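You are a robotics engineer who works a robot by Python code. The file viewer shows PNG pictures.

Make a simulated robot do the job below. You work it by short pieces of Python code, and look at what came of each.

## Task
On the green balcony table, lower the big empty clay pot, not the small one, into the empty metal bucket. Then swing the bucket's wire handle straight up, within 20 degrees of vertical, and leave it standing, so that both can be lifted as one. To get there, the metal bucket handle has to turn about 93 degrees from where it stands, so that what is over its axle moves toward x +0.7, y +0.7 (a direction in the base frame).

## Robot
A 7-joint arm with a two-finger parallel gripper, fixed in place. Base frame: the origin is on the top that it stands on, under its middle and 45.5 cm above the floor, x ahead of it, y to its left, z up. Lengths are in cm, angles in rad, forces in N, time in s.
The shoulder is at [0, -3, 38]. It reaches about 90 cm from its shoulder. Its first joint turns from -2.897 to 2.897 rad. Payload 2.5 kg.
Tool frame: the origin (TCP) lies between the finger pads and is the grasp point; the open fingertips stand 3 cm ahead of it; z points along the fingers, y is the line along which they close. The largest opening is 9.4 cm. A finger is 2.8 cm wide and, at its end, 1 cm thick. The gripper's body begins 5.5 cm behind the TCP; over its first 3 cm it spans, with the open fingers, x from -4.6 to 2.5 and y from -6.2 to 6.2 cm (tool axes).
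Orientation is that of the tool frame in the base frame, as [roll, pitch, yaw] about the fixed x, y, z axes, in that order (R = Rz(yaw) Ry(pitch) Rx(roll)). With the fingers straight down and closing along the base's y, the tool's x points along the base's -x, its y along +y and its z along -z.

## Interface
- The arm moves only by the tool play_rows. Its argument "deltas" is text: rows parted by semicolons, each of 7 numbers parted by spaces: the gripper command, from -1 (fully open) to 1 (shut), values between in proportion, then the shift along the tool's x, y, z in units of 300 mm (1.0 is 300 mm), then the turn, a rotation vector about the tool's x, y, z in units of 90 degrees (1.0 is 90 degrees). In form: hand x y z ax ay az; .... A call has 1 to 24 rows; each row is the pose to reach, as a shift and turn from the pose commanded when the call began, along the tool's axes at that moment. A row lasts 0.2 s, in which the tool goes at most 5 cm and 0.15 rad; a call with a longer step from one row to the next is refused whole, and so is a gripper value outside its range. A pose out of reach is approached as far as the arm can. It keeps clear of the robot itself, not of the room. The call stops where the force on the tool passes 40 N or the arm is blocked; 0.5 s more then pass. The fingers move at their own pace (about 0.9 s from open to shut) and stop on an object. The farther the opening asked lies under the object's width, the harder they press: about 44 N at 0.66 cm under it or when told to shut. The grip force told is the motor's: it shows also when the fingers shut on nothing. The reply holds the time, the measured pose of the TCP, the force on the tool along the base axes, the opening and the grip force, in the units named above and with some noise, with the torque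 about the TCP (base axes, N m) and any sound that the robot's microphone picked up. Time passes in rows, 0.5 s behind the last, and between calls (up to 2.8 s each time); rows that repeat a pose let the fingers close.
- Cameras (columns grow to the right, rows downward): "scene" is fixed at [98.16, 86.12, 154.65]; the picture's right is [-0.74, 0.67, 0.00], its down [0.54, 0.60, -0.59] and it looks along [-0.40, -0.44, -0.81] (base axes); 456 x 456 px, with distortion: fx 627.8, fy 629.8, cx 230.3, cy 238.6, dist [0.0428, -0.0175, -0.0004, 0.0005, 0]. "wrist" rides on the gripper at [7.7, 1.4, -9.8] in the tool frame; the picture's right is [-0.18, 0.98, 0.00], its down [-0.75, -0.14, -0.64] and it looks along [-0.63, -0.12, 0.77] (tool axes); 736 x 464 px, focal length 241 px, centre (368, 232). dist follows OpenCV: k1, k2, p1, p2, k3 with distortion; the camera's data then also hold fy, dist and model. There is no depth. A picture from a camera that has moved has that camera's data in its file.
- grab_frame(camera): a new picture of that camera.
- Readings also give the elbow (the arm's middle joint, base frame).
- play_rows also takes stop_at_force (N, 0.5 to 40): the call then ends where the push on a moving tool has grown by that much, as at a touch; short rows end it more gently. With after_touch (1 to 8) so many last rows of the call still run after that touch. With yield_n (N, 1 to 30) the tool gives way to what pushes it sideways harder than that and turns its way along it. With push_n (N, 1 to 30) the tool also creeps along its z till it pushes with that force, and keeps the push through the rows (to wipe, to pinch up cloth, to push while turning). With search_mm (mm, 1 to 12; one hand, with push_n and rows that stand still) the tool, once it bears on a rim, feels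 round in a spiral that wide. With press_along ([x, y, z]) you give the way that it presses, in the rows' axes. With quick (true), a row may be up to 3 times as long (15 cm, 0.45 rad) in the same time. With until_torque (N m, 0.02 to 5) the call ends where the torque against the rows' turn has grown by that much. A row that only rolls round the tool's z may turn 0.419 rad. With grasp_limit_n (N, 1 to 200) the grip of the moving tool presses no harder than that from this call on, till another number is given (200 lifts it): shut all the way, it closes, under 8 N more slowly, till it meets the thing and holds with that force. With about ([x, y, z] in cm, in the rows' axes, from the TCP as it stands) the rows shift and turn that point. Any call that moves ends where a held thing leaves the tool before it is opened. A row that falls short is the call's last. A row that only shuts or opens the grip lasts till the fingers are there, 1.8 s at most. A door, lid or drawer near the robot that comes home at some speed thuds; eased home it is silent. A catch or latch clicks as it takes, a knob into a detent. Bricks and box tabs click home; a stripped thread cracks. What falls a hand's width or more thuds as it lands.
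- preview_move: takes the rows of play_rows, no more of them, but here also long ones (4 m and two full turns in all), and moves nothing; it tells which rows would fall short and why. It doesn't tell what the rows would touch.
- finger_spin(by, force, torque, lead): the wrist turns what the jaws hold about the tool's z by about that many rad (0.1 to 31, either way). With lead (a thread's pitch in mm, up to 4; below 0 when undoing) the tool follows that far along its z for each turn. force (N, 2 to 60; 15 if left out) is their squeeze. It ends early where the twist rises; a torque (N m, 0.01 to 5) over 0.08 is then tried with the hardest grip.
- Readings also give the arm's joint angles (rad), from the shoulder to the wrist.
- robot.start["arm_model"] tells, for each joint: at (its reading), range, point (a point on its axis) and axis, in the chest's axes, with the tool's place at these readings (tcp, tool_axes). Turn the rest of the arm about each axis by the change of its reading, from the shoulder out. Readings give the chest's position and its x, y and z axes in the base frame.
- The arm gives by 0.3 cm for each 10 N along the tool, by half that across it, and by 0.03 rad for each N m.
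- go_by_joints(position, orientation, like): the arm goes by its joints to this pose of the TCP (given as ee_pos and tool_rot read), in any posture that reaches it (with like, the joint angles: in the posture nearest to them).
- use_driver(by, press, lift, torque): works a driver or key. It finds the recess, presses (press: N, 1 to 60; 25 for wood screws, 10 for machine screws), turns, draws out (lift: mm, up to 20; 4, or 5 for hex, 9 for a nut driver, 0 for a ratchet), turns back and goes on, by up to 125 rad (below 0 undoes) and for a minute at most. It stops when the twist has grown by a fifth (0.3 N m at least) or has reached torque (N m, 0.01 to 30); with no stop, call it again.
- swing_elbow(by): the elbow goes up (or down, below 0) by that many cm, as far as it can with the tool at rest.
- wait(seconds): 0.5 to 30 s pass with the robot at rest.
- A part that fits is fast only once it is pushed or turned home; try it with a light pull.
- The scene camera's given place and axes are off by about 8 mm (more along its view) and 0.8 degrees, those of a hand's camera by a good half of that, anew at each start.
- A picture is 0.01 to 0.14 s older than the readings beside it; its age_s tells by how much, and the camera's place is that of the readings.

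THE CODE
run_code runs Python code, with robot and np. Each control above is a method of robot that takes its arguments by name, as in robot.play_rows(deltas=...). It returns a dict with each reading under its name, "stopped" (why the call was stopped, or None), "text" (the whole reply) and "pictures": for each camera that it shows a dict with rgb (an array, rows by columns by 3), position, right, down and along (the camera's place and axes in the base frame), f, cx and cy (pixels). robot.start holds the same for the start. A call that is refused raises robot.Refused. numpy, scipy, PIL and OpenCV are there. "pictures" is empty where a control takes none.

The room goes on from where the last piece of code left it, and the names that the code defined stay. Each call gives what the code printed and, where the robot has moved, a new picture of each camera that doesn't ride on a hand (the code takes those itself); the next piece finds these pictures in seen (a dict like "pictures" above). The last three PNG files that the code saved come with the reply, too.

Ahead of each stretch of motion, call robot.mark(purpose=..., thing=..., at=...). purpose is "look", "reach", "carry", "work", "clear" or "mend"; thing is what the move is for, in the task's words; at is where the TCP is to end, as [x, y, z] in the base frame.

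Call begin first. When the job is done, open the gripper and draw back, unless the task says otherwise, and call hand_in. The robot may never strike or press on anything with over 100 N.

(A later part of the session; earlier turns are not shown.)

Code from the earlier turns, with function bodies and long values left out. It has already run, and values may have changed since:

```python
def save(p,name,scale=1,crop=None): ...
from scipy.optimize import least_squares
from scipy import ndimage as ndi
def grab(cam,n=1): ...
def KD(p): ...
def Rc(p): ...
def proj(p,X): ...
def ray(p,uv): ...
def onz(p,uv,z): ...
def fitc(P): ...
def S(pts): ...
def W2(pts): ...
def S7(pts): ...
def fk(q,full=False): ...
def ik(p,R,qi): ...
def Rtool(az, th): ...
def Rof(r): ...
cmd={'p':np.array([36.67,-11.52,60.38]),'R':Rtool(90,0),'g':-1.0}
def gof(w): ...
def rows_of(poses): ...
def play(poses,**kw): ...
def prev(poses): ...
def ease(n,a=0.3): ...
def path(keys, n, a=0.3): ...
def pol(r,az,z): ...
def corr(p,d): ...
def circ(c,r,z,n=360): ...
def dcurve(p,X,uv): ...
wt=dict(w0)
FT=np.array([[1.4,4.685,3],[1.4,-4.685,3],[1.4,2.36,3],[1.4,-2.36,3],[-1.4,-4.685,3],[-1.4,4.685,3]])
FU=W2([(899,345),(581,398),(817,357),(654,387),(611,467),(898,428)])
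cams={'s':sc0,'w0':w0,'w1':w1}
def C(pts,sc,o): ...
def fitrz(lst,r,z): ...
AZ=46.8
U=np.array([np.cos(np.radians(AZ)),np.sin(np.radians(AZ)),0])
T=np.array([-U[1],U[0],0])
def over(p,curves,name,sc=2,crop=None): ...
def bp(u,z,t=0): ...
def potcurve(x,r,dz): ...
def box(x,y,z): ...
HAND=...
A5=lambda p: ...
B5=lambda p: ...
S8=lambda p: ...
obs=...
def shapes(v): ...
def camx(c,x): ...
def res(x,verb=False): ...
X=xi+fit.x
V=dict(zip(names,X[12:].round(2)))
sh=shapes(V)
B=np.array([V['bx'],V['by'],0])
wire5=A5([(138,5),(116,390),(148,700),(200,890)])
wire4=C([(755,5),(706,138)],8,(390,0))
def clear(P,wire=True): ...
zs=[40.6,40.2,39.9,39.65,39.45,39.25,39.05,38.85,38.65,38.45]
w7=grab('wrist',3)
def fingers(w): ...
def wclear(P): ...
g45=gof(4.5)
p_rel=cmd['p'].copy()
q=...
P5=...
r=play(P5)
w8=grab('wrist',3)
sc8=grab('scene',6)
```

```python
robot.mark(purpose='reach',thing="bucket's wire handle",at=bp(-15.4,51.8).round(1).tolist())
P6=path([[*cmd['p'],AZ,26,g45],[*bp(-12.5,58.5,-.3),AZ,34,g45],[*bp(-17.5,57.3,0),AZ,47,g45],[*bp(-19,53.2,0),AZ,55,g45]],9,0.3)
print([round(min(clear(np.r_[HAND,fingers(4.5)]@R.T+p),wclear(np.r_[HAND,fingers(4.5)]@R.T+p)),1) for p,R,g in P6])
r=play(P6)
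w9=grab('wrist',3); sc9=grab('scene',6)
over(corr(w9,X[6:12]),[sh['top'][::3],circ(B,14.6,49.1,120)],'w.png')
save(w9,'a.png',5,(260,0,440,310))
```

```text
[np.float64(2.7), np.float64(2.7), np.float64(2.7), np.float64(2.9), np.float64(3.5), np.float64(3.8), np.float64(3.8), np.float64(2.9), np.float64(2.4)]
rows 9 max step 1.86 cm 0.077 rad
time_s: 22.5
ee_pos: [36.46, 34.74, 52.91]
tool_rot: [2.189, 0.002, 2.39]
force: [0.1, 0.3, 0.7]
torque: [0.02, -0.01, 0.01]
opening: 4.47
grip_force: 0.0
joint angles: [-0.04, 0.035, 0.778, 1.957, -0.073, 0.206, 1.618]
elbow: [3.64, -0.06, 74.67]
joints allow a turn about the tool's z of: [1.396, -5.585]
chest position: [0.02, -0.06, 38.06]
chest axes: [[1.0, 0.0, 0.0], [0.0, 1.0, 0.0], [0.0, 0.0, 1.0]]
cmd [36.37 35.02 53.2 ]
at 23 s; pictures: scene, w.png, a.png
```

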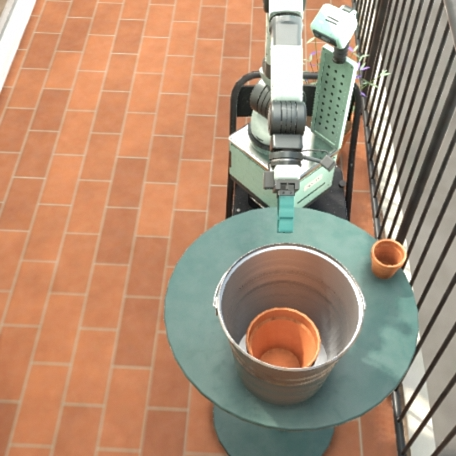

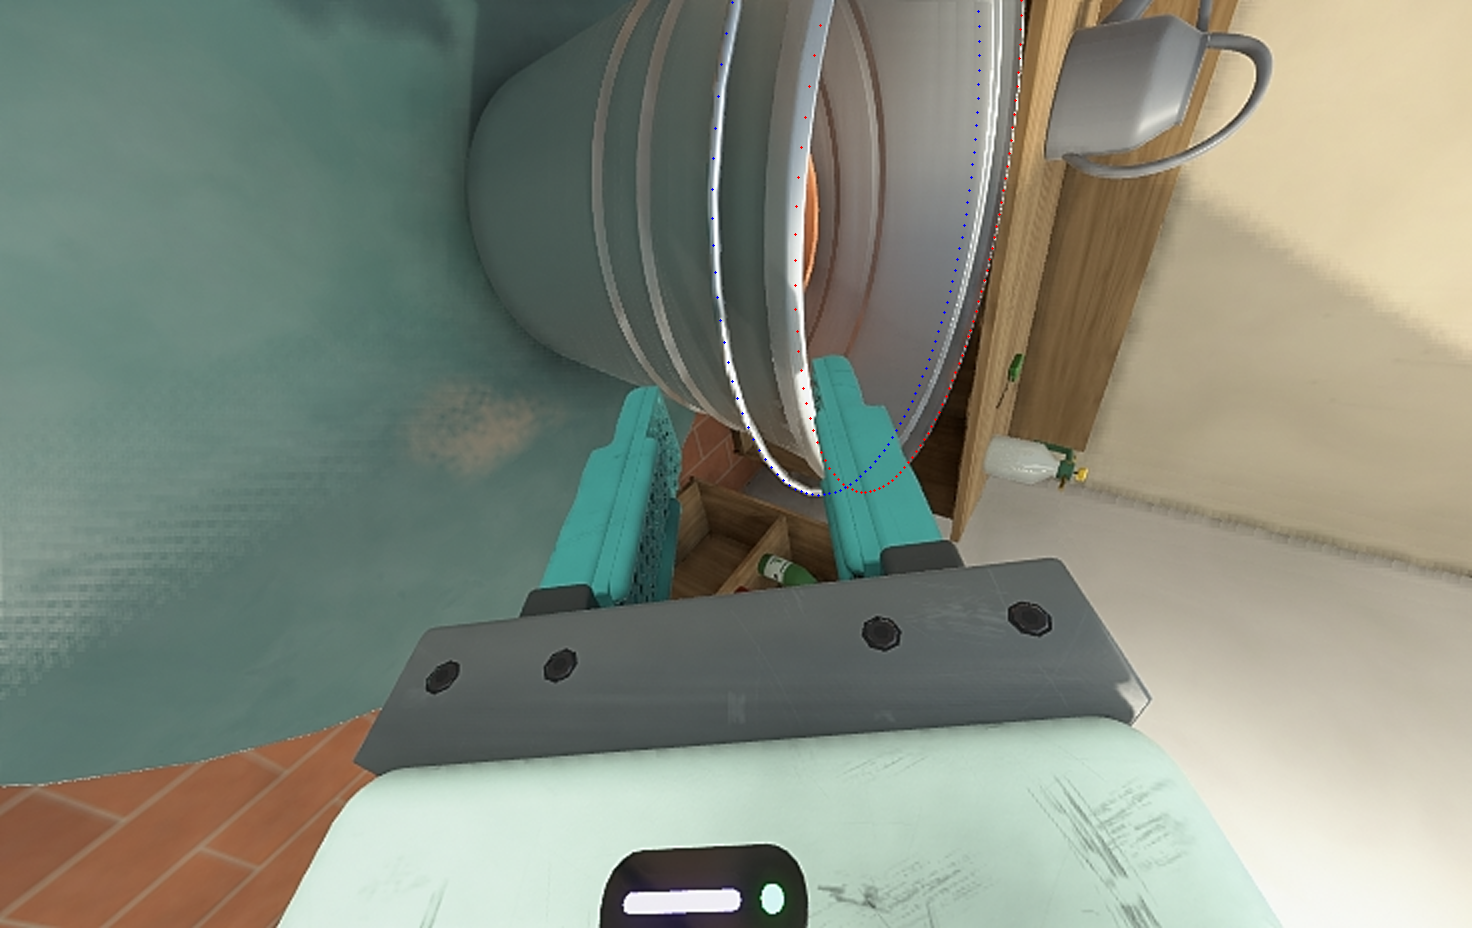

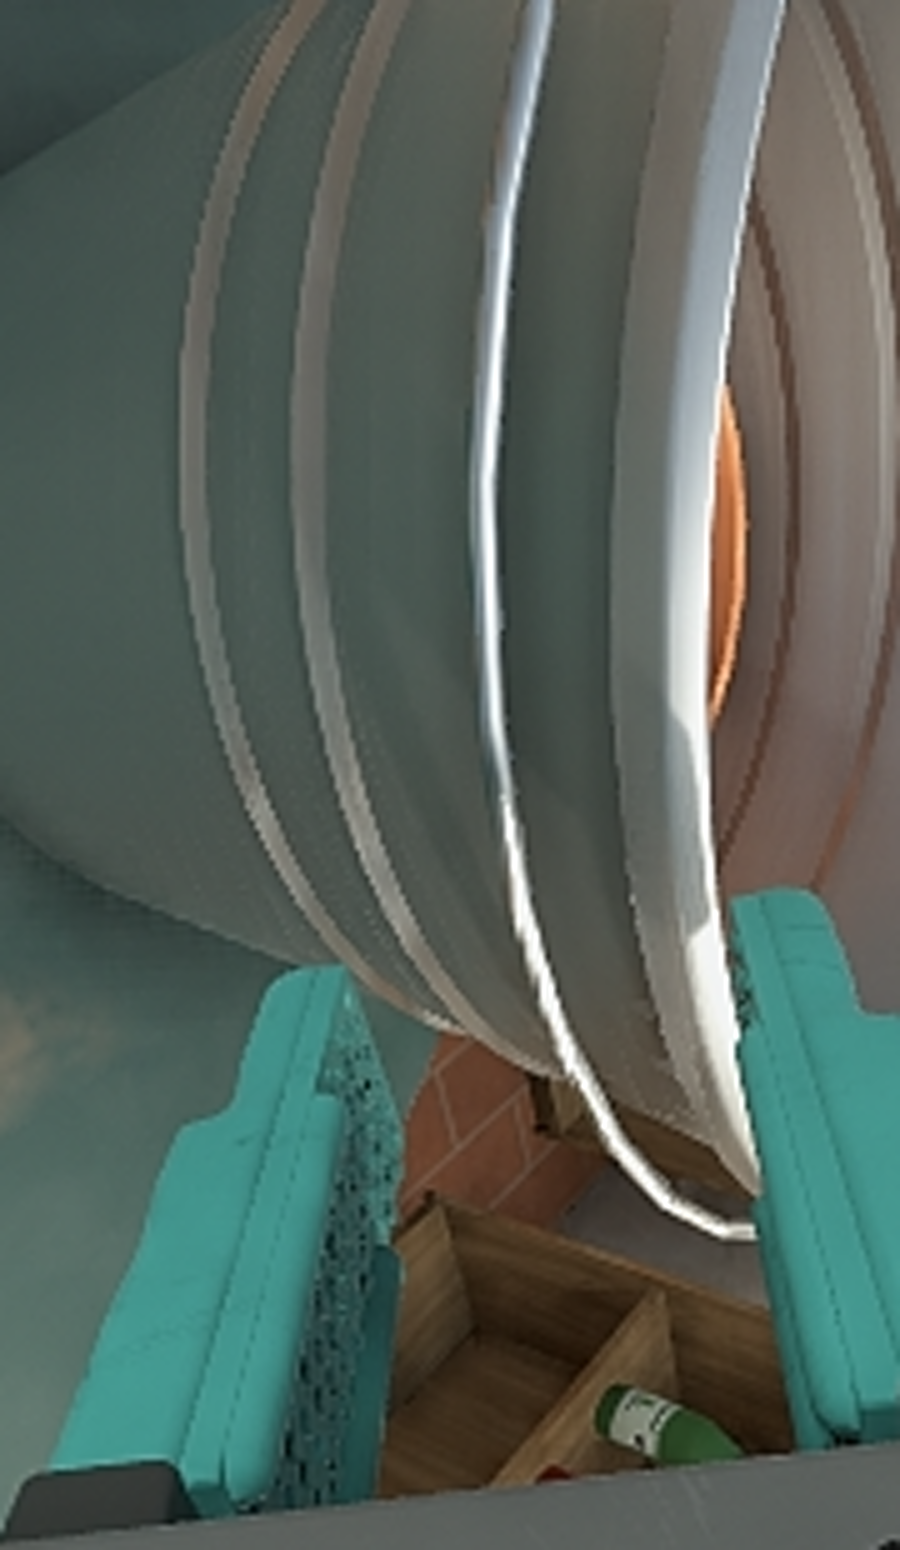

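```python
cams.update(w8=w8,w9=w9); WN=['w0','w1','w2','w4','w5','w8','w9']
A9=lambda p:C(p,5,(260,0))
obs2=list(obs)
obs=obs2+[('w9','wire',A9([(540,5),(498,220),(483,470),(490,720),(522,930),(562,1050),(615,1150),(665,1200),(720,1230)])),
('w8','wire',W2([(482,5),(464,120),(467,225),(485,320),(510,385),(545,440)])),('w5','wire',wire5),('w4','wire',wire4),
('s','wire',S8([(80,500),(105,420),(150,335)])),
('w9','top',W2([(1024,10),(1013,140),(990,270),(960,365),(925,440)])),
('w8','top',W2([(1184,10),(1172,120),(1135,245),(1075,365),(985,470),(930,507),(770,564),(700,556)])),
('w9','lip',A9([(735,5),(690,250),(667,500),(668,750),(690,950)])),
('w5','lip',A5([(186,5),(158,250),(148,450)])),('w8','lip',W2([(518,5),(497,100),(490,200),(497,300)])),
('w9','lipb',A9([(670,5),(628,250),(612,500),(614,750),(640,950),(680,1090)])),
('w9','bb',W2([(500,90),(475,135),(468,190),(478,260),(505,310)])),
('w9','tab',W2([(20,786),(130,773),(250,748),(370,712)])),('w8','tab',W2([(20,460),(130,510),(260,548),(430,567),(540,555)]))]
old=dict(V); names=['tx','ty','tr','tz','px','py','pr','pz','pri','bx','by','bbr','bbz','topr','topz','ledr','ledz','flor','floz','pfr','pfz','lipr','lipz','lipbr','lipbz','wa','wb','wz','wtilt']
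xi=np.r_[X[:12],[old[k] for k in names[:21]],14,51.1,13.5,50.2,14.6,14.6,49.1,3,np.zeros(6*len(WN))]
shapes0=shapes
def wirec(v,ang=None):
    a=np.linspace(-np.pi/2,np.pi/2,181); t0=np.radians(v['wtilt']); piv=np.array([v['bx'],v['by'],v['wz']+v['wa']*np.sin(t0)])
    t=-t0 if ang is None else np.radians(ang); d=-U*np.cos(t)+np.array([0,0,np.sin(t)])
    return piv+v['wa']*np.cos(a)[:,None]*d+v['wb']*np.sin(a)[:,None]*T
def shapes(v):
    o=shapes0(v); b=(v['bx'],v['by']); o.update(lip=circ(b,v['lipr'],v['lipz']),lipb=circ(b,v['lipbr'],v['lipbz']),wire=wirec(v)); return o
fit=least_squares(lambda d:res(xi+d),np.zeros(len(xi)),max_nfev=8); X=xi+fit.x; res(X,True)
V=dict(zip(names,X[12:].round(2))); print('\n',X[:12].round(2),X[-6:].round(2)); print({k:float(v) for k,v in V.items()}); sh=shapes(V)
print(dict(zip(names,np.sqrt(np.diag(np.linalg.inv(fit.jac.T@fit.jac)))[12:].round(2).tolist())))
B=np.array([V['bx'],V['by'],0]); wtc=corr(wt,X[6:12]); print((proj(wtc,FT)-FU).round(1))
print(Rof(r).T@(w9['position']-r['ee_pos']), wt['position'])
for z in(49.5,50): print([np.round([((p-B)@U),((p-B)@T)],2).tolist() for p in onz(camx('s',X),S8([(78,565),(1275,585)]),z)])
```

```text
s tab 0.07 0.55 | w0 tab 0.15 0.7 | s pot -0.68 0.55 | w0 pot 0.09 0.6 | w1 tab -0.31 1.13 | w1 pot 0.42 1.44 | w1 poti -0.19 1.03 | s bb 0.08 1.07 | w1 bb -0.07 0.64 | w0 bb 0.35 1.03 | w1 pf 0.0 0.33 | w4 bb -0.29 0.44 | w2 pot -0.04 1.0 | w5 top -0.01 0.62 | w4 top -0.09 0.26 | s top 0.26 0.4 | w5 led 0.05 0.43 | w4 led -0.23 0.01 | s led -0.15 0.39 | w5 flo 0.09 0.56 | s flo -0.27 0.66 | w5 tab 0.01 0.57 | w4 tab 0.14 0.67 | w9 wire -0.07 0.33 | w8 wire 0.32 0.28 | w5 wire -0.31 0.24 | w4 wire 0.23 0.22 | s wire 0.38 0.07 | w9 top 0.15 0.3 | w8 top -0.02 1.27 | w9 lip -0.12 0.42 | w5 lip -0.29 0.48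 | w8 lip 0.46 0.79 | w9 lipb -0.03 0.33 | w9 bb 0.05 0.71 | w9 tab -0.17 0.52 | w8 tab 0.11 0.64 | 
 [ 0.15 -0.44 -0.71  0.41  0.17 -0.25 -0.15 -0.37  0.   -0.37  0.33 -0.02] [-0.01 -0.    0.03 -0.01  0.03  0.  ]
{'tx': 37.59, 'ty': 39.93, 'tr': 29.87, 'tz': 25.34, 'px': 28.22, 'py': 22.59, 'pr': 7.7, 'pz': 39.28, 'pri': 7.24, 'bx': 49.35, 'by': 48.91, 'bbr': 10.25, 'bbz': 25.62, 'topr': 13.64, 'topz': 51.6, 'ledr': 13.17, 'ledz': 50.23, 'flor': 10.23, 'floz': 26.22, 'pfr': 4.44, 'pfz': 27.03, 'lipr': 13.95, 'lipz': 51.3, 'lipbr': 13.99, 'lipbz': 50.53, 'wa': 14.55, 'wb': 14.62, 'wz': 48.94, 'wtilt': 4.15}
{'tx': 0.11, 'ty': 0.1, 'tr': 0.07, 'tz': 0.15, 'px': 0.1, 'py': 0.08, 'pr': 0.03, 'pz': 0.13, 'pri': 0.03, 'bx': 0.11, 'by': 0.08, 'bbr': 0.07, 'bbz': 0.19, 'topr': 0.05, 'topz': 0.12, 'ledr': 0.05, 'ledz': 0.12, 'flor': 0.05, 'floz': 0.22, 'pfr': 0.07, 'pfz': 0.34, 'lipr': 0.05, 'lipz': 0.11, 'lipbr': 0.27, 'lipbz': 0.23, 'wa': 0.05, 'wb': 0.06, 'wz': 0.11, 'wtilt': 1.06}
[[-0.4 -0.5]
 [ 0.1 -0.3]
 [-1.2  0.5]
 [ 0.6 -1. ]
 [ 1.2  0.1]
 [-0.9 -1.4]]
[ 7.84170944  1.48410017 -9.8629174 ] [ 7.80062259  1.5326066  -9.75909341]
[[-0.23, -14.44], [-0.03, 14.37]]
[[0.06, -14.41], [0.26, 14.26]]
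at 23 s; pictures: none, as the robot has not moved
```

```python
off=np.mean([np.array([43.24,41.68,56.82])-[43.17,41.67,57.0],np.array(r['ee_pos'])-cmd['p'],[0.04,-0.16,-0.15]],0); print(off)
cmd['p']=cmd['p']+off
def tcp_for_tip(u,z,th,w,t=0):
    R=Rtool(AZ,th); return bp(u,z,t)-3*R[:,2]+w/2*R[:,1]
pg=tcp_for_tip(-14.2,48.2,55,4.47)
P7=path([[*cmd['p'],AZ,55,g45],[*((cmd['p']+pg)/2+[0,0,.15]),AZ,55,g45],[*pg,AZ,55,g45]],5,0.4)
print([round(clear(np.r_[HAND,fingers(4.5)]@R.T+p),1) for p,R,g in P7])
r=play(P7)
w10=grab('wrist',4); sc10=grab('scene',6)
def tipnow(r):
    R=Rof(r); p=np.array(r['ee_pos'])+3*R[:,2]-r['opening']/2*R[:,1]; return np.round([(p-B)@U,(p-B)@T,p[2]],2)
print(tipnow(r))
over(corr(w10,X[6:12]),[sh['lip'],sh['wire'],sh['lipb']],'a.png',7,(270,90,440,290))
```

```text
[ 0.065465   -0.14319869 -0.20666667]
[np.float64(1.9), np.float64(1.3), np.float64(1.2), np.float64(1.4), np.float64(1.3)]
rows 5 max step 1.08 cm 0.000 rad
time_s: 24.0
ee_pos: [38.82, 37.72, 51.62]
tool_rot: [2.189, 0.002, 2.39]
force: [-1.0, 0.6, -0.6]
torque: [0.03, 0.02, 0.01]
opening: 4.47
grip_force: 0.1
joint angles: [-0.272, 0.155, 0.595, 1.869, -0.44, 0.206, 1.951]
elbow: [7.75, 1.1, 73.58]
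joints allow a turn about the tool's z of: [1.571, -5.585]
chest position: [0.02, -0.06, 38.06]
chest axes: [[1.0, 0.0, 0.0], [0.0, 1.0, 0.0], [0.0, 0.0, 1.0]]
cmd [38.82 37.7  51.75]
[-1.422e+01  1.000e-02  4.806e+01]
at 24 s; pictures: scene, a.png
```

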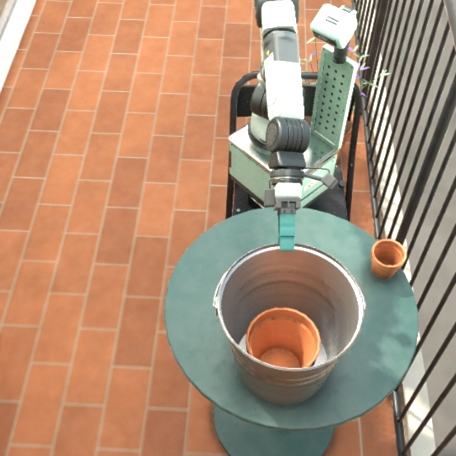

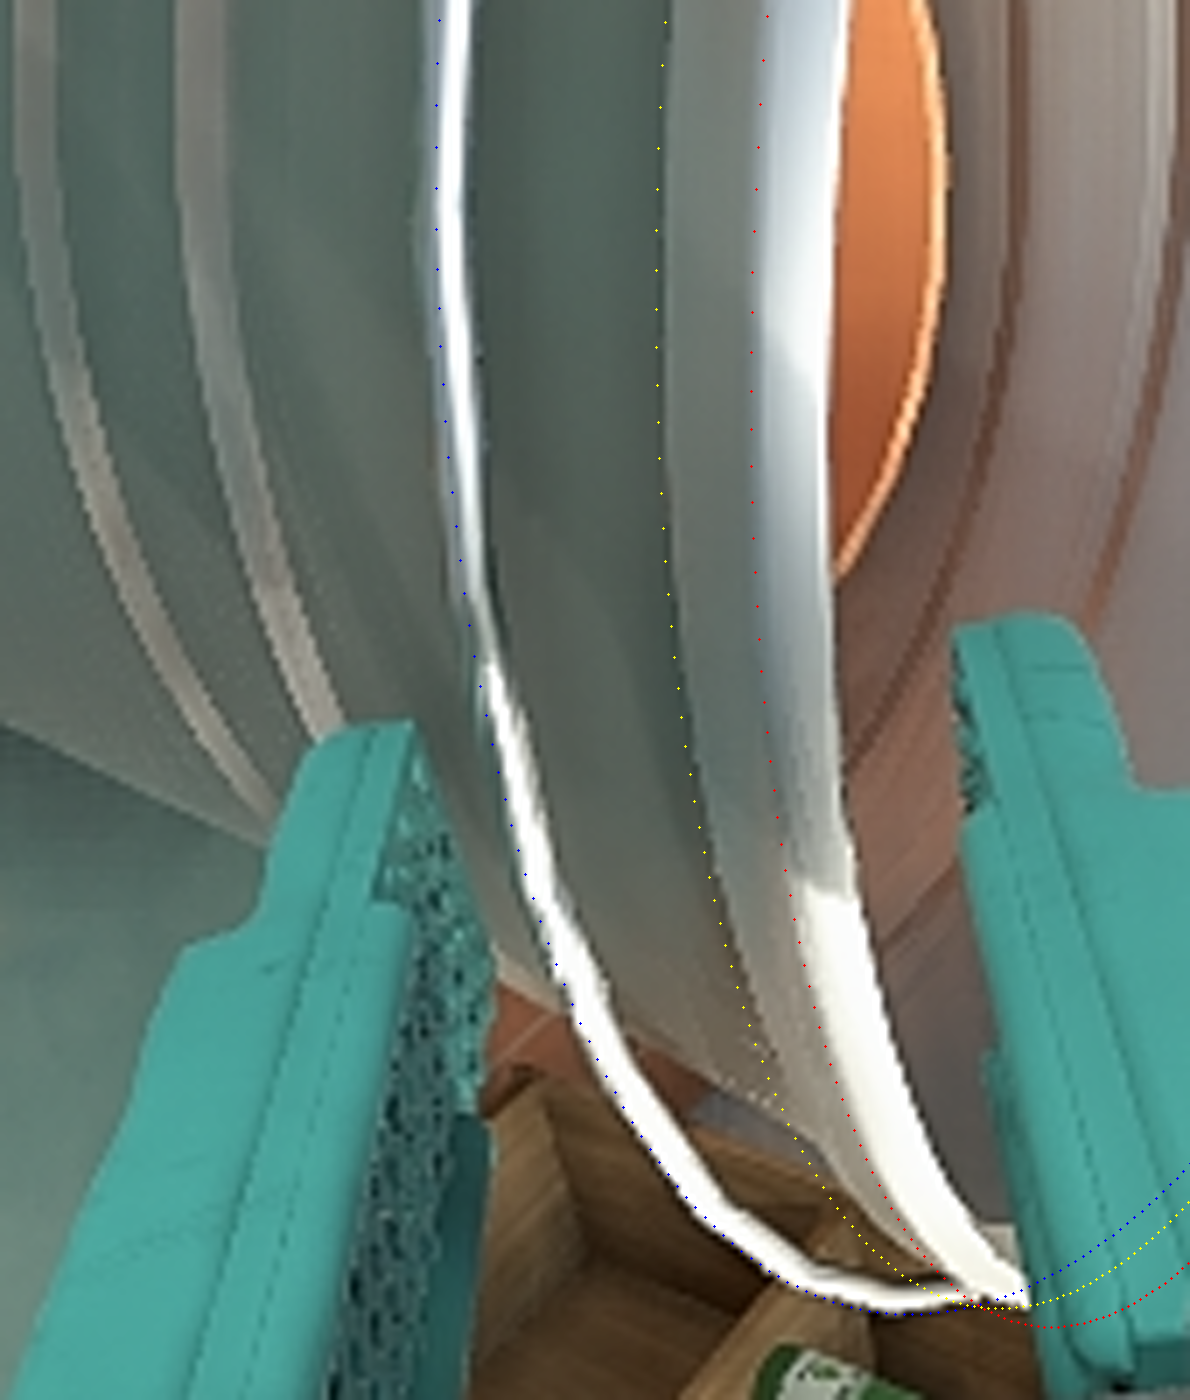

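```python
PZ=49.72; HR=14.57
robot.mark(purpose='work',thing="bucket's wire handle",at=bp(-1.2,65.2).round(1).tolist())
tips=[(-14.18,48.6),(-14.18,49.1),(-14.17,49.6),(-14.16,50.1),(-14.15,50.6),(-14.14,51.1),(-14.1,51.58),(-13.9,52.02),(-13.58,52.38),(-13.22,52.7),(-12.85,53.0),(-12.55,53.3)]
P8=[(tcp_for_tip(u,z,55,4.47),Rtool(AZ,55),g45) for u,z in tips]
r=play(P8,stop_at_force=4)
w11=grab('wrist',4); sc11=grab('scene',6)
print(tipnow(r))
over(corr(w11,X[6:12]),[sh['lip'][::2],wirec(V,18)[::2],sh['bb'][::3]],'a.png',3,(220,0,620,320))
over(corr(sc11,X[:6]),[sh['top'][::6],wirec(V,18)[::6]],'c.png',5,(200,180,380,410))
```

```text
rows 12 max step 0.50 cm 0.000 rad
time_s: 26.9
ee_pos: [39.9, 38.84, 56.9]
tool_rot: [2.189, 0.004, 2.39]
force: [-0.3, -0.4, -0.1]
torque: [-0.01, 0.0, 0.0]
opening: 4.47
grip_force: 0.3
joint angles: [-0.229, 0.178, 0.668, 1.689, -0.344, 0.372, 1.84]
elbow: [8.62, 1.17, 73.48]
joints allow a turn about the tool's z of: [1.396, -5.411]
chest position: [0.02, -0.06, 38.06]
chest axes: [[1.0, 0.0, 0.0], [0.0, 1.0, 0.0], [0.0, 0.0, 1.0]]
cmd [39.95 38.9  56.85]
[-1.266e+01 -2.000e-02  5.334e+01]
at 27 s; pictures: scene, a.png, c.png
```

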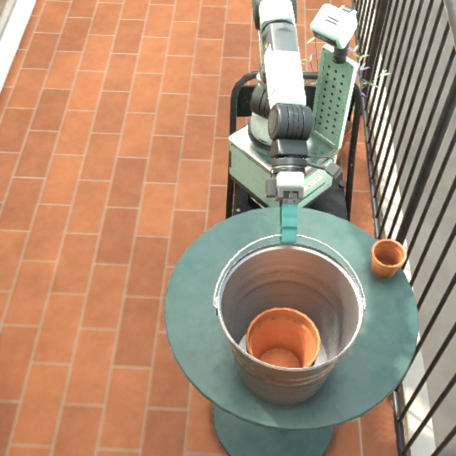

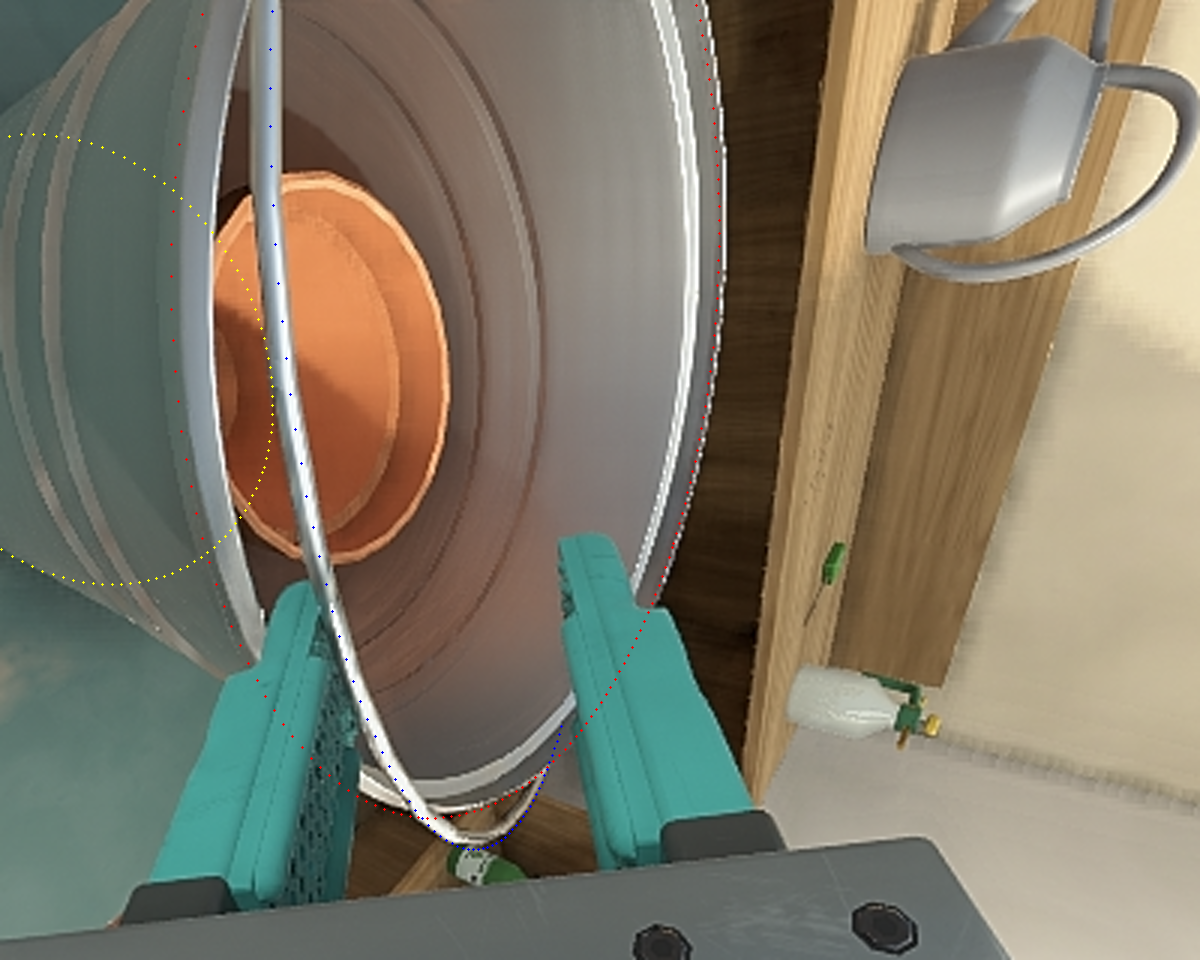

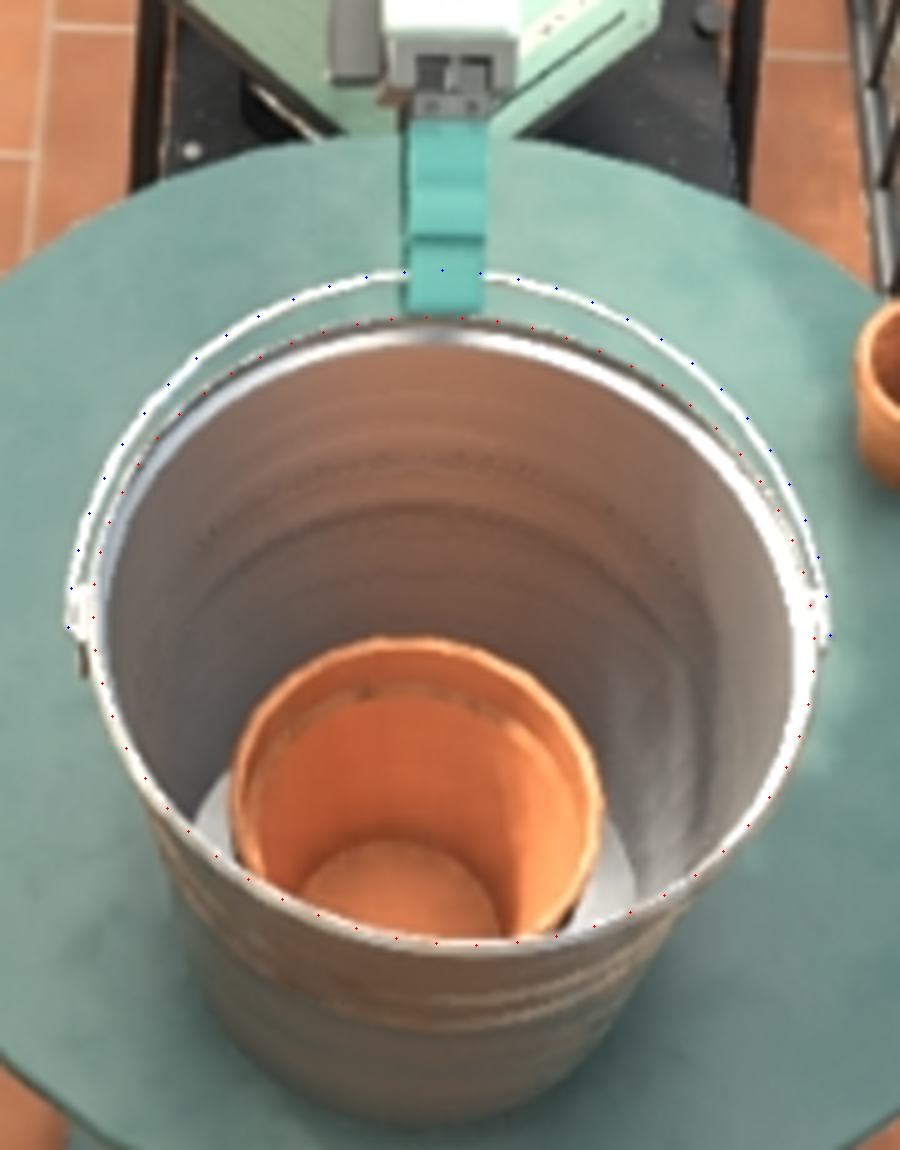

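```python
def ridge(p,curve,idx,half=2.5,bg=None):
    g=p['rgb'].astype(float)[...,0]
    if bg is not None: g=g-bg['rgb'].astype(float)[...,0]
    uv=proj(p,curve); out=[]
    for i in idx:
        t=uv[i+1]-uv[i-1]; t/=np.linalg.norm(t); n=np.array([-t[1],t[0]]); s_=np.linspace(-half,half,41)
        pr=np.mean([ndi.map_coordinates(g,(uv[i]+k*t+s_[:,None]*n)[:,::-1].T,order=1) for k in(-1,0,1)],0)
        w_=np.clip(pr-(pr.max()+pr.min())/2,0,None); out.append(uv[i]+n*(w_@s_/w_.sum()))
    return np.array(out)
s11=ridge(corr(sc11,X[:6]),wirec(V,18),list(range(22,78,6))+list(range(104,160,6)),2)
u11=C([(266,5),(267,200),(287,390),(310,530),(345,655),(372,735),(400,790),(435,827),(475,842),(510,828),(535,790)],3,(220,0))
u10=C([(449,5),(441,220),(470,580),(515,790),(550,920),(610,1060),(700,1200),(800,1280),(900,1302)],7,(270,90))
def hw(x,ang):
    a=np.linspace(-np.pi/2,np.pi/2,181); t=np.radians(ang); y=np.radians(x[4]); U2=U*np.cos(y)+T*np.sin(y); T2=np.cross([0,0,1],U2)
    return bp(x[0],x[1])+x[2]*np.cos(a)[:,None]*(-U2*np.cos(t)+np.array([0,0,np.sin(t)]))+x[3]*np.sin(a)[:,None]*T2
def f(x):
    o=[dcurve(camx(c,X),hw(x,x[5]),uv)/.6 for c,n,uv in obs if n=='wire']
    o+=[dcurve(corr(w10,X[6:12]+np.r_[x[7:10],0,0,0]),hw(x,x[5]),u10)/.6,dcurve(corr(w11,X[6:12]+np.r_[x[10:13],0,0,0]),hw(x,x[6]),u11)/.6,dcurve(corr(sc11,X[:6]),hw(x,x[6]),s11)/.4,x[7:]/.07,[x[0]/.05]]
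    return np.concatenate(o)
h=least_squares(f,[0,49.7,14.55,14.6,0,-3,18,0,0,0,0,0,0]); HX=h.x; print(HX.round(2),h.fun.std().round(2)); print(np.sqrt(np.diag(np.linalg.inv(h.jac.T@h.jac))).round(2))
```

```text
[-1.000e-02  4.978e+01  1.453e+01  1.459e+01  1.130e+00 -3.240e+00
  1.826e+01 -5.000e-02  8.000e-02 -1.000e-02 -4.000e-02  4.000e-02
 -4.000e-02] 0.61
[0.05 0.05 0.05 0.03 0.47 0.25 0.35 0.02 0.03 0.07 0.05 0.04 0.07]
at 27 s; pictures: none, as the robot has not moved
```

```python
PZ,HR=HX[1],HX[2]
n=17; e=ease(n,0.3); P9=[]
for i,s_ in enumerate(e):
    ph=18.3+(90.7-18.3)*s_; w_=max(0.8,4.47-(i+1)*(4.47-0.8)/7); th=55-6*min(1,s_*1.4)
    Re=HR-0.15*np.clip((ph-55)/35,0,1); R=Rtool(AZ+1.0*min(1,2*s_),th); u=-Re*np.cos(np.radians(ph))
    Wp=bp(u,PZ+Re*np.sin(np.radians(ph)),(u+13.8)*0.018)
    P9.append((Wp-1.5*R[:,2]+(w_/2-0.18)*R[:,1],R,gof(w_)))
q=np.array(r['joint angles'])
for p,R,g in P9:
    q,er=ik(p,R,q); print(((p-B)@U).round(2),p[2].round(2),round(g,2),q.round(2),round(er,2))
pv=robot.preview_move(deltas=rows_of(P9))['text']; print(pv)
if 'every row is in reach' in pv:
    robot.mark(purpose='work',thing="bucket's wire handle",at=P9[-1][0].round(1).tolist())
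    r=play(P9)
    w12=grab('wrist',4); sc12=grab('scene',6)
    over(corr(w12,X[6:12]),[sh['top'][::3],hw(HX,90)[::3]],'a.png',2)
    over(corr(sc12,X[:6]),[sh['top'][::6],hw(HX,90)[::6]],'c.png',5,(200,180,380,410))
```

```text
-13.91 56.92 0.16 [-0.22  0.17  0.67  1.7  -0.33  0.36  1.84] 0.0
-13.82 57.31 0.27 [-0.22  0.17  0.68  1.68 -0.32  0.38  1.83] 0.0
-13.57 57.99 0.38 [-0.22  0.18  0.69  1.65 -0.32  0.42  1.81] 0.0
-13.14 58.84 0.5 [-0.22  0.2   0.69  1.6  -0.32  0.46  1.8 ] 0.0
-12.55 59.76 0.61 [-0.23  0.22  0.69  1.55 -0.32  0.51  1.8 ] 0.0
-11.85 60.63 0.72 [-0.25  0.24  0.69  1.48 -0.33  0.57  1.79] 0.0
-11.05 61.42 0.83 [-0.28  0.28  0.69  1.42 -0.35  0.62  1.79] 0.0
-10.01 62.32 0.83 [-0.31  0.32  0.68  1.33 -0.37  0.68  1.79] 0.0
-8.88 63.12 0.83 [-0.34  0.36  0.68  1.24 -0.39  0.74  1.79] 0.0
-7.68 63.79 0.83 [-0.39  0.41  0.67  1.15 -0.41  0.81  1.78] 0.0
-6.43 64.35 0.83 [-0.43  0.46  0.66  1.04 -0.44  0.87  1.78] 0.0
-5.13 64.78 0.83 [-0.47  0.52  0.65  0.94 -0.46  0.93  1.76] 0.0
-3.84 65.08 0.83 [-0.52  0.57  0.64  0.83 -0.48  0.98  1.75] 0.0
-2.66 65.25 0.83 [-0.56  0.63  0.63  0.72 -0.5   1.02  1.73] 0.0
-1.7 65.31 0.83 [-0.6   0.68  0.62  0.62 -0.51  1.07  1.71] 0.0
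-1.07 65.32 0.83 [-0.63  0.72  0.61  0.53 -0.52  1.1   1.69] 0.0
-0.81 65.31 0.83 [-0.64  0.74  0.61  0.49 -0.52  1.12  1.68] 0.0
rows 17 max step 1.38 cm 0.011 rad
every row is in reach
rows 17 max step 1.38 cm 0.011 rad
time_s: 30.8
ee_pos: [48.59, 48.53, 65.23]
tool_rot: [2.287, -0.002, 2.405]
force: [0.6, -0.1, 0.1]
torque: [-0.01, 0.0, 0.01]
opening: 0.79
grip_force: 0.0
joint angles: [-0.63, 0.74, 0.649, 0.503, -0.555, 1.121, 1.689]
elbow: [20.32, 14.58, 63.07]
joints allow a turn about the tool's z of: [1.396, -4.712]
chest position: [0.02, -0.06, 38.06]
chest axes: [[1.0, 0.0, 0.0], [0.0, 1.0, 0.0], [0.0, 0.0, 1.0]]
cmd [48.62 48.48 65.31]
at 31 s; pictures: scene, a.png, c.png
```

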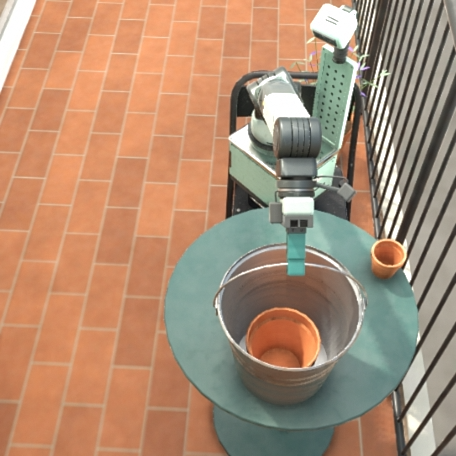

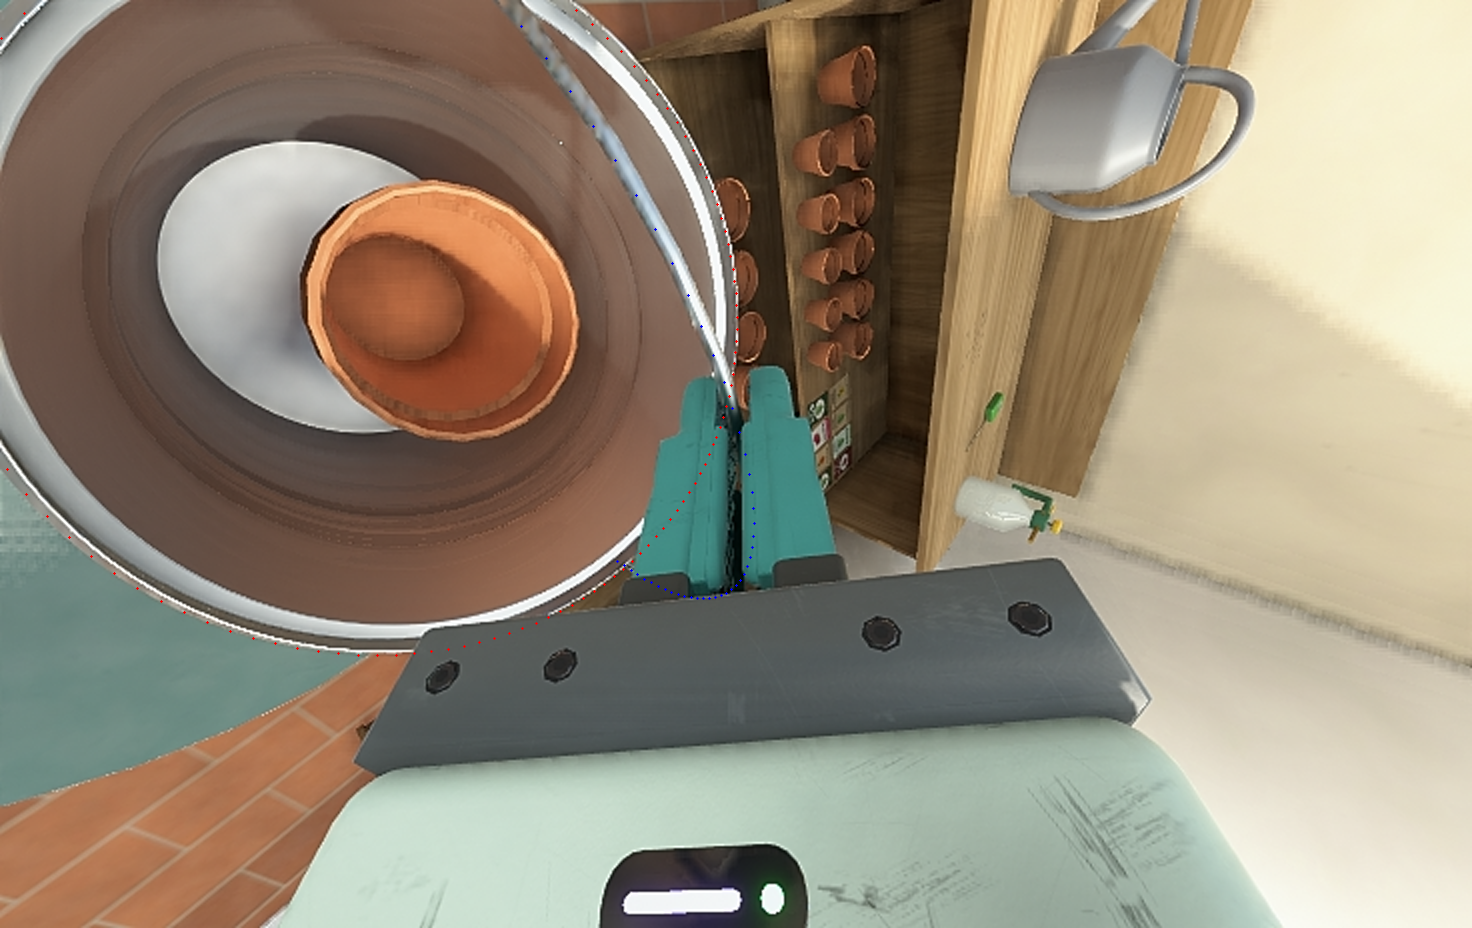

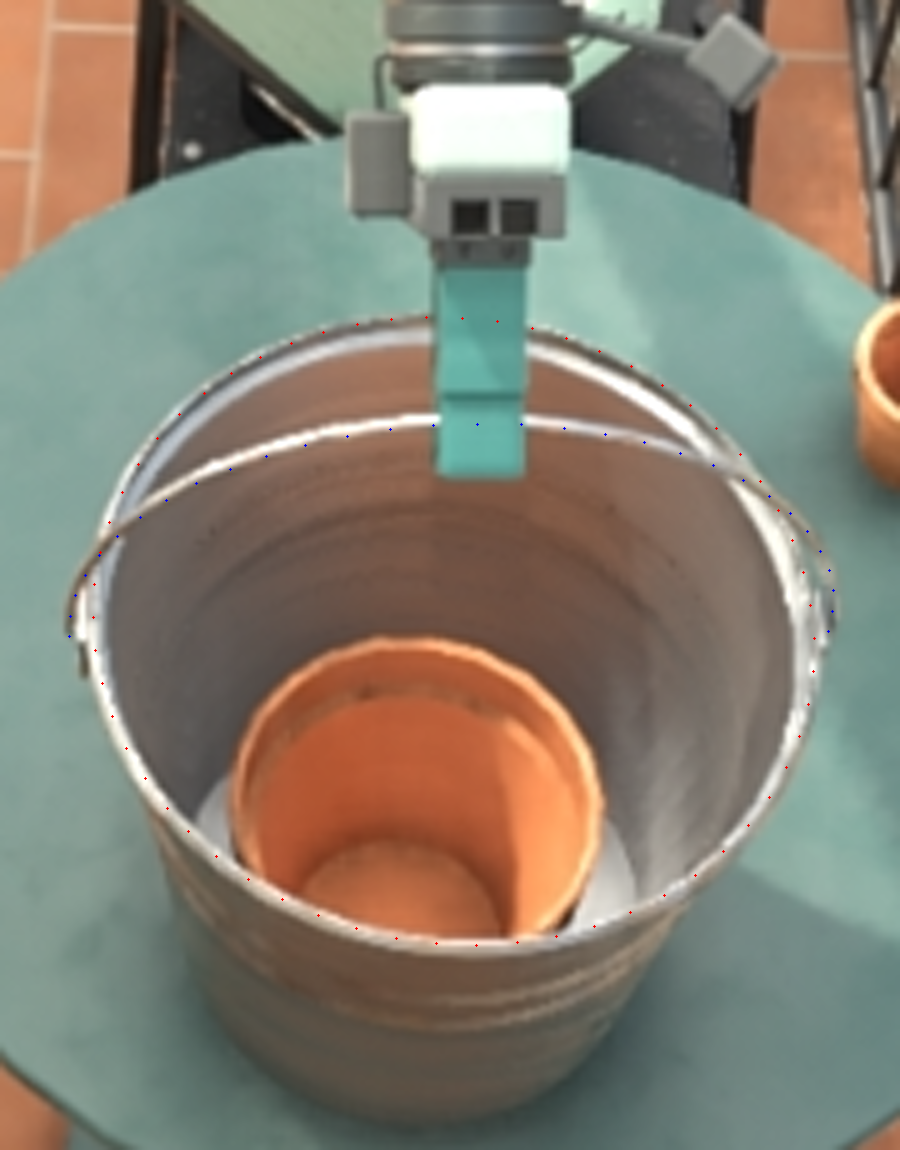

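```python
p0=cmd['p'].copy(); R=cmd['R']; pe=p0-14*R[:,2]-4*U
robot.mark(purpose='clear',thing="bucket's wire handle",at=pe.round(1).tolist())
P10=[(p0,R,-1.0)]*2+[(p0-14*s_*R[:,2]-4*s_**2*U,R,-1.0) for s_ in ease(8,0.4)]
pv=robot.preview_move(deltas=rows_of(P10))['text']; print(pv)
if 'every row is in reach' in pv:
    r=play(P10)
    w13=grab('wrist',4); sc13=grab('scene',6)
    over(corr(w13,X[6:12]),[sh['top'][::3],hw(HX,90)[::3]],'a.png',2)
    over(corr(sc13,X[:6]),[sh['top'][::6],hw(HX,90)[::6],hw(HX,70)[::6],hw(HX,110)[::6]],'c.png',4,(160,180,430,430))
    uv=ridge(corr(sc13,X[:6]),hw(HX,89),list(range(60,122,4)),3)
    print('handle angle from level',least_squares(lambda a:dcurve(corr(sc13,X[:6]),hw(HX,a[0]),uv),[89.]).x)
```

```text
rows 10 max step 3.08 cm 0.000 rad
every row is in reach
rows 10 max step 3.08 cm 0.000 rad
time_s: 34.1
ee_pos: [38.86, 37.71, 74.48]
tool_rot: [2.29, 0.0, 2.407]
force: [-0.9, 0.3, 0.1]
torque: [-0.01, -0.02, 0.0]
opening: 9.38
grip_force: 0.0
joint angles: [-0.314, 0.279, 0.737, 0.965, -0.3, 1.114, 1.693]
elbow: [11.62, 3.5, 72.15]
joints allow a turn about the tool's z of: [1.396, -4.887]
chest position: [0.02, -0.06, 38.06]
chest axes: [[1.0, 0.0, 0.0], [0.0, 1.0, 0.0], [0.0, 0.0, 1.0]]
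cmd [38.79 37.74 74.5 ]
handle angle from level [88.92663438]
at 34 s; pictures: scene, a.png, c.png
```

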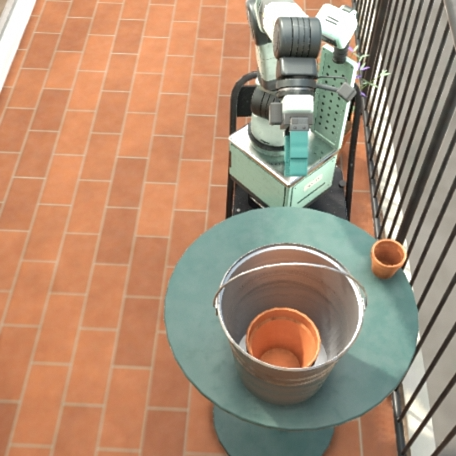

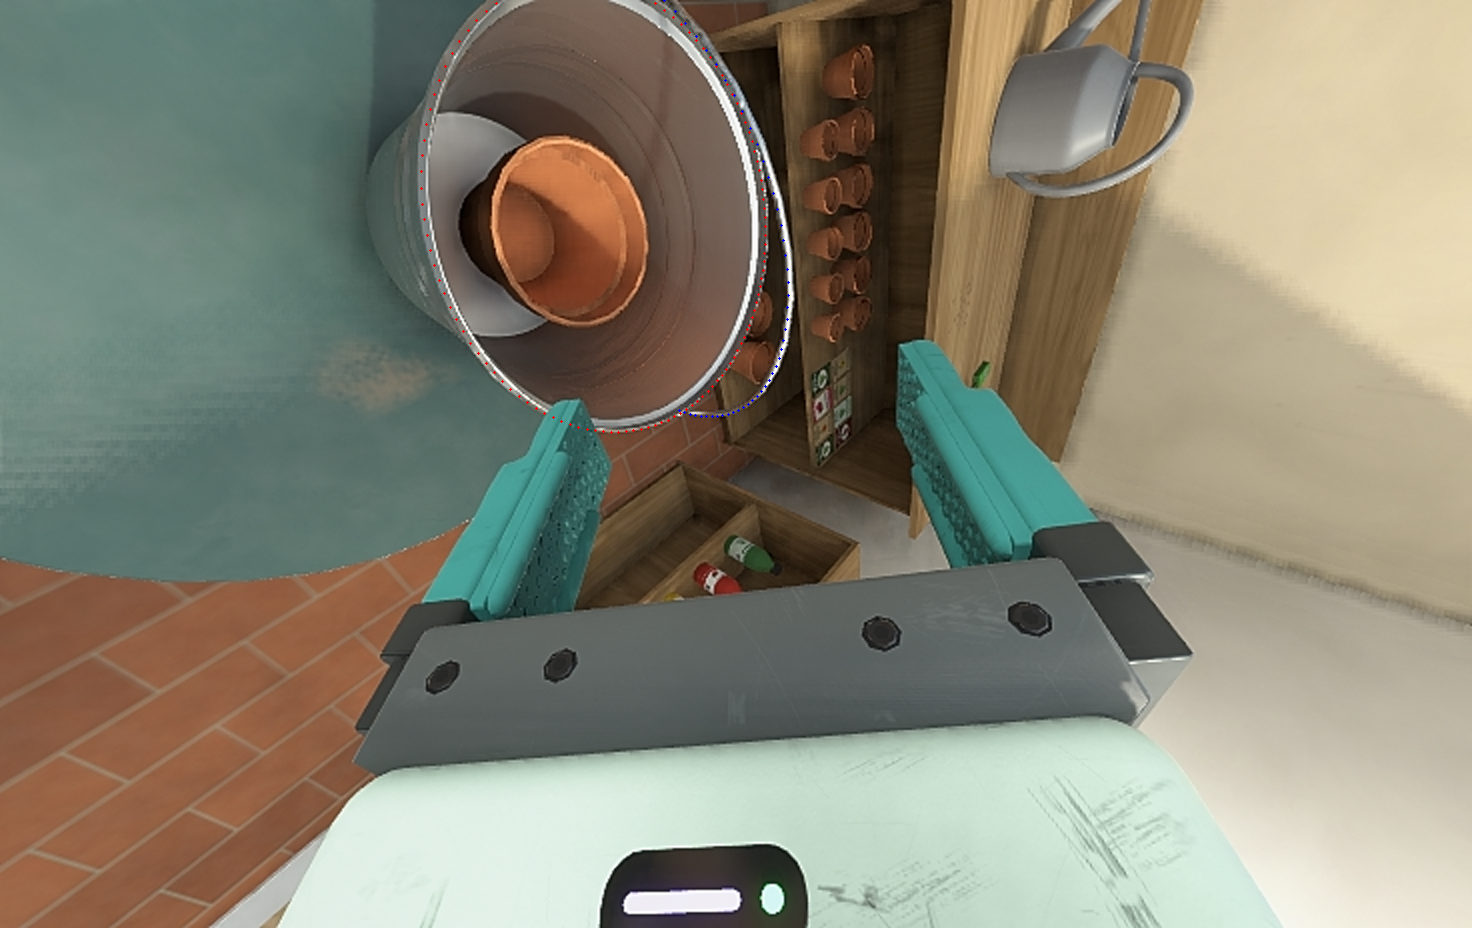

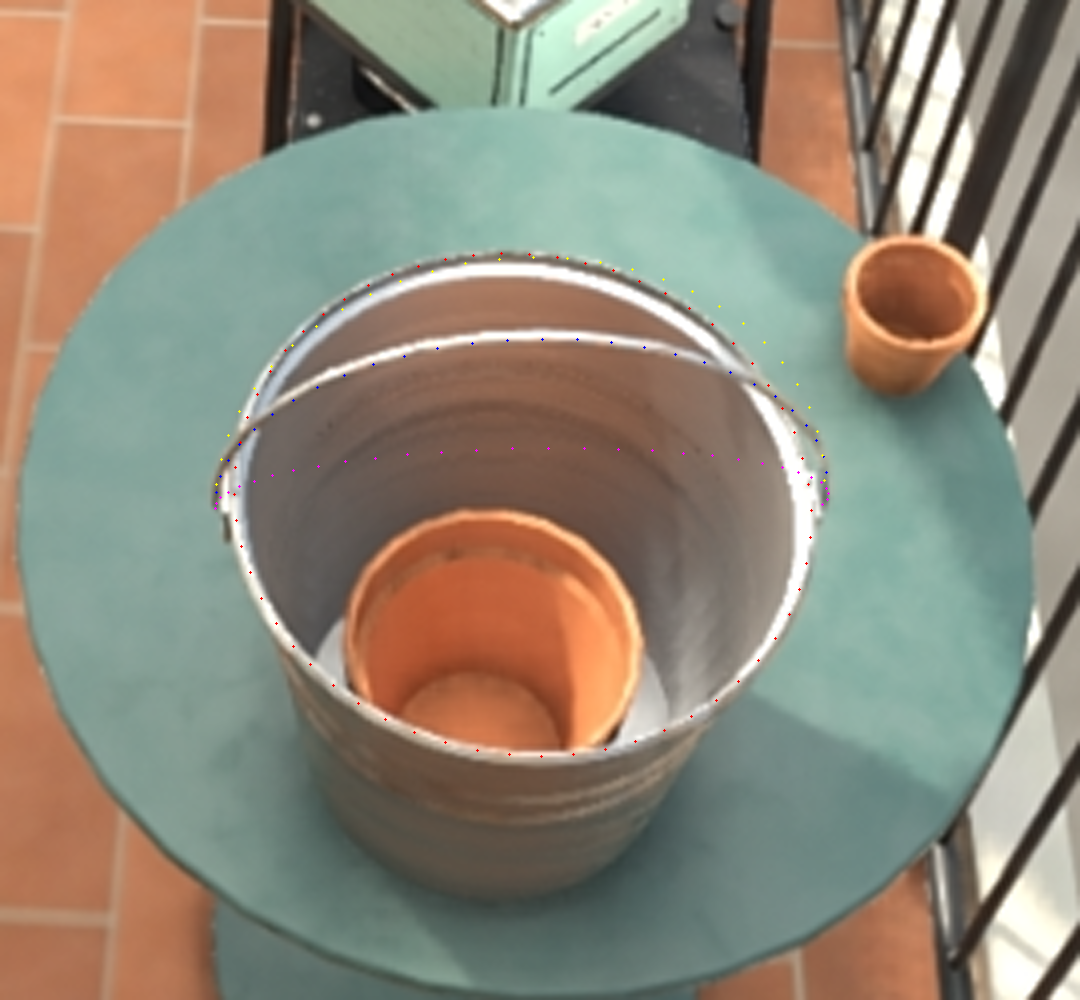

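Request:
hand_in()

```text
Handed in.
```

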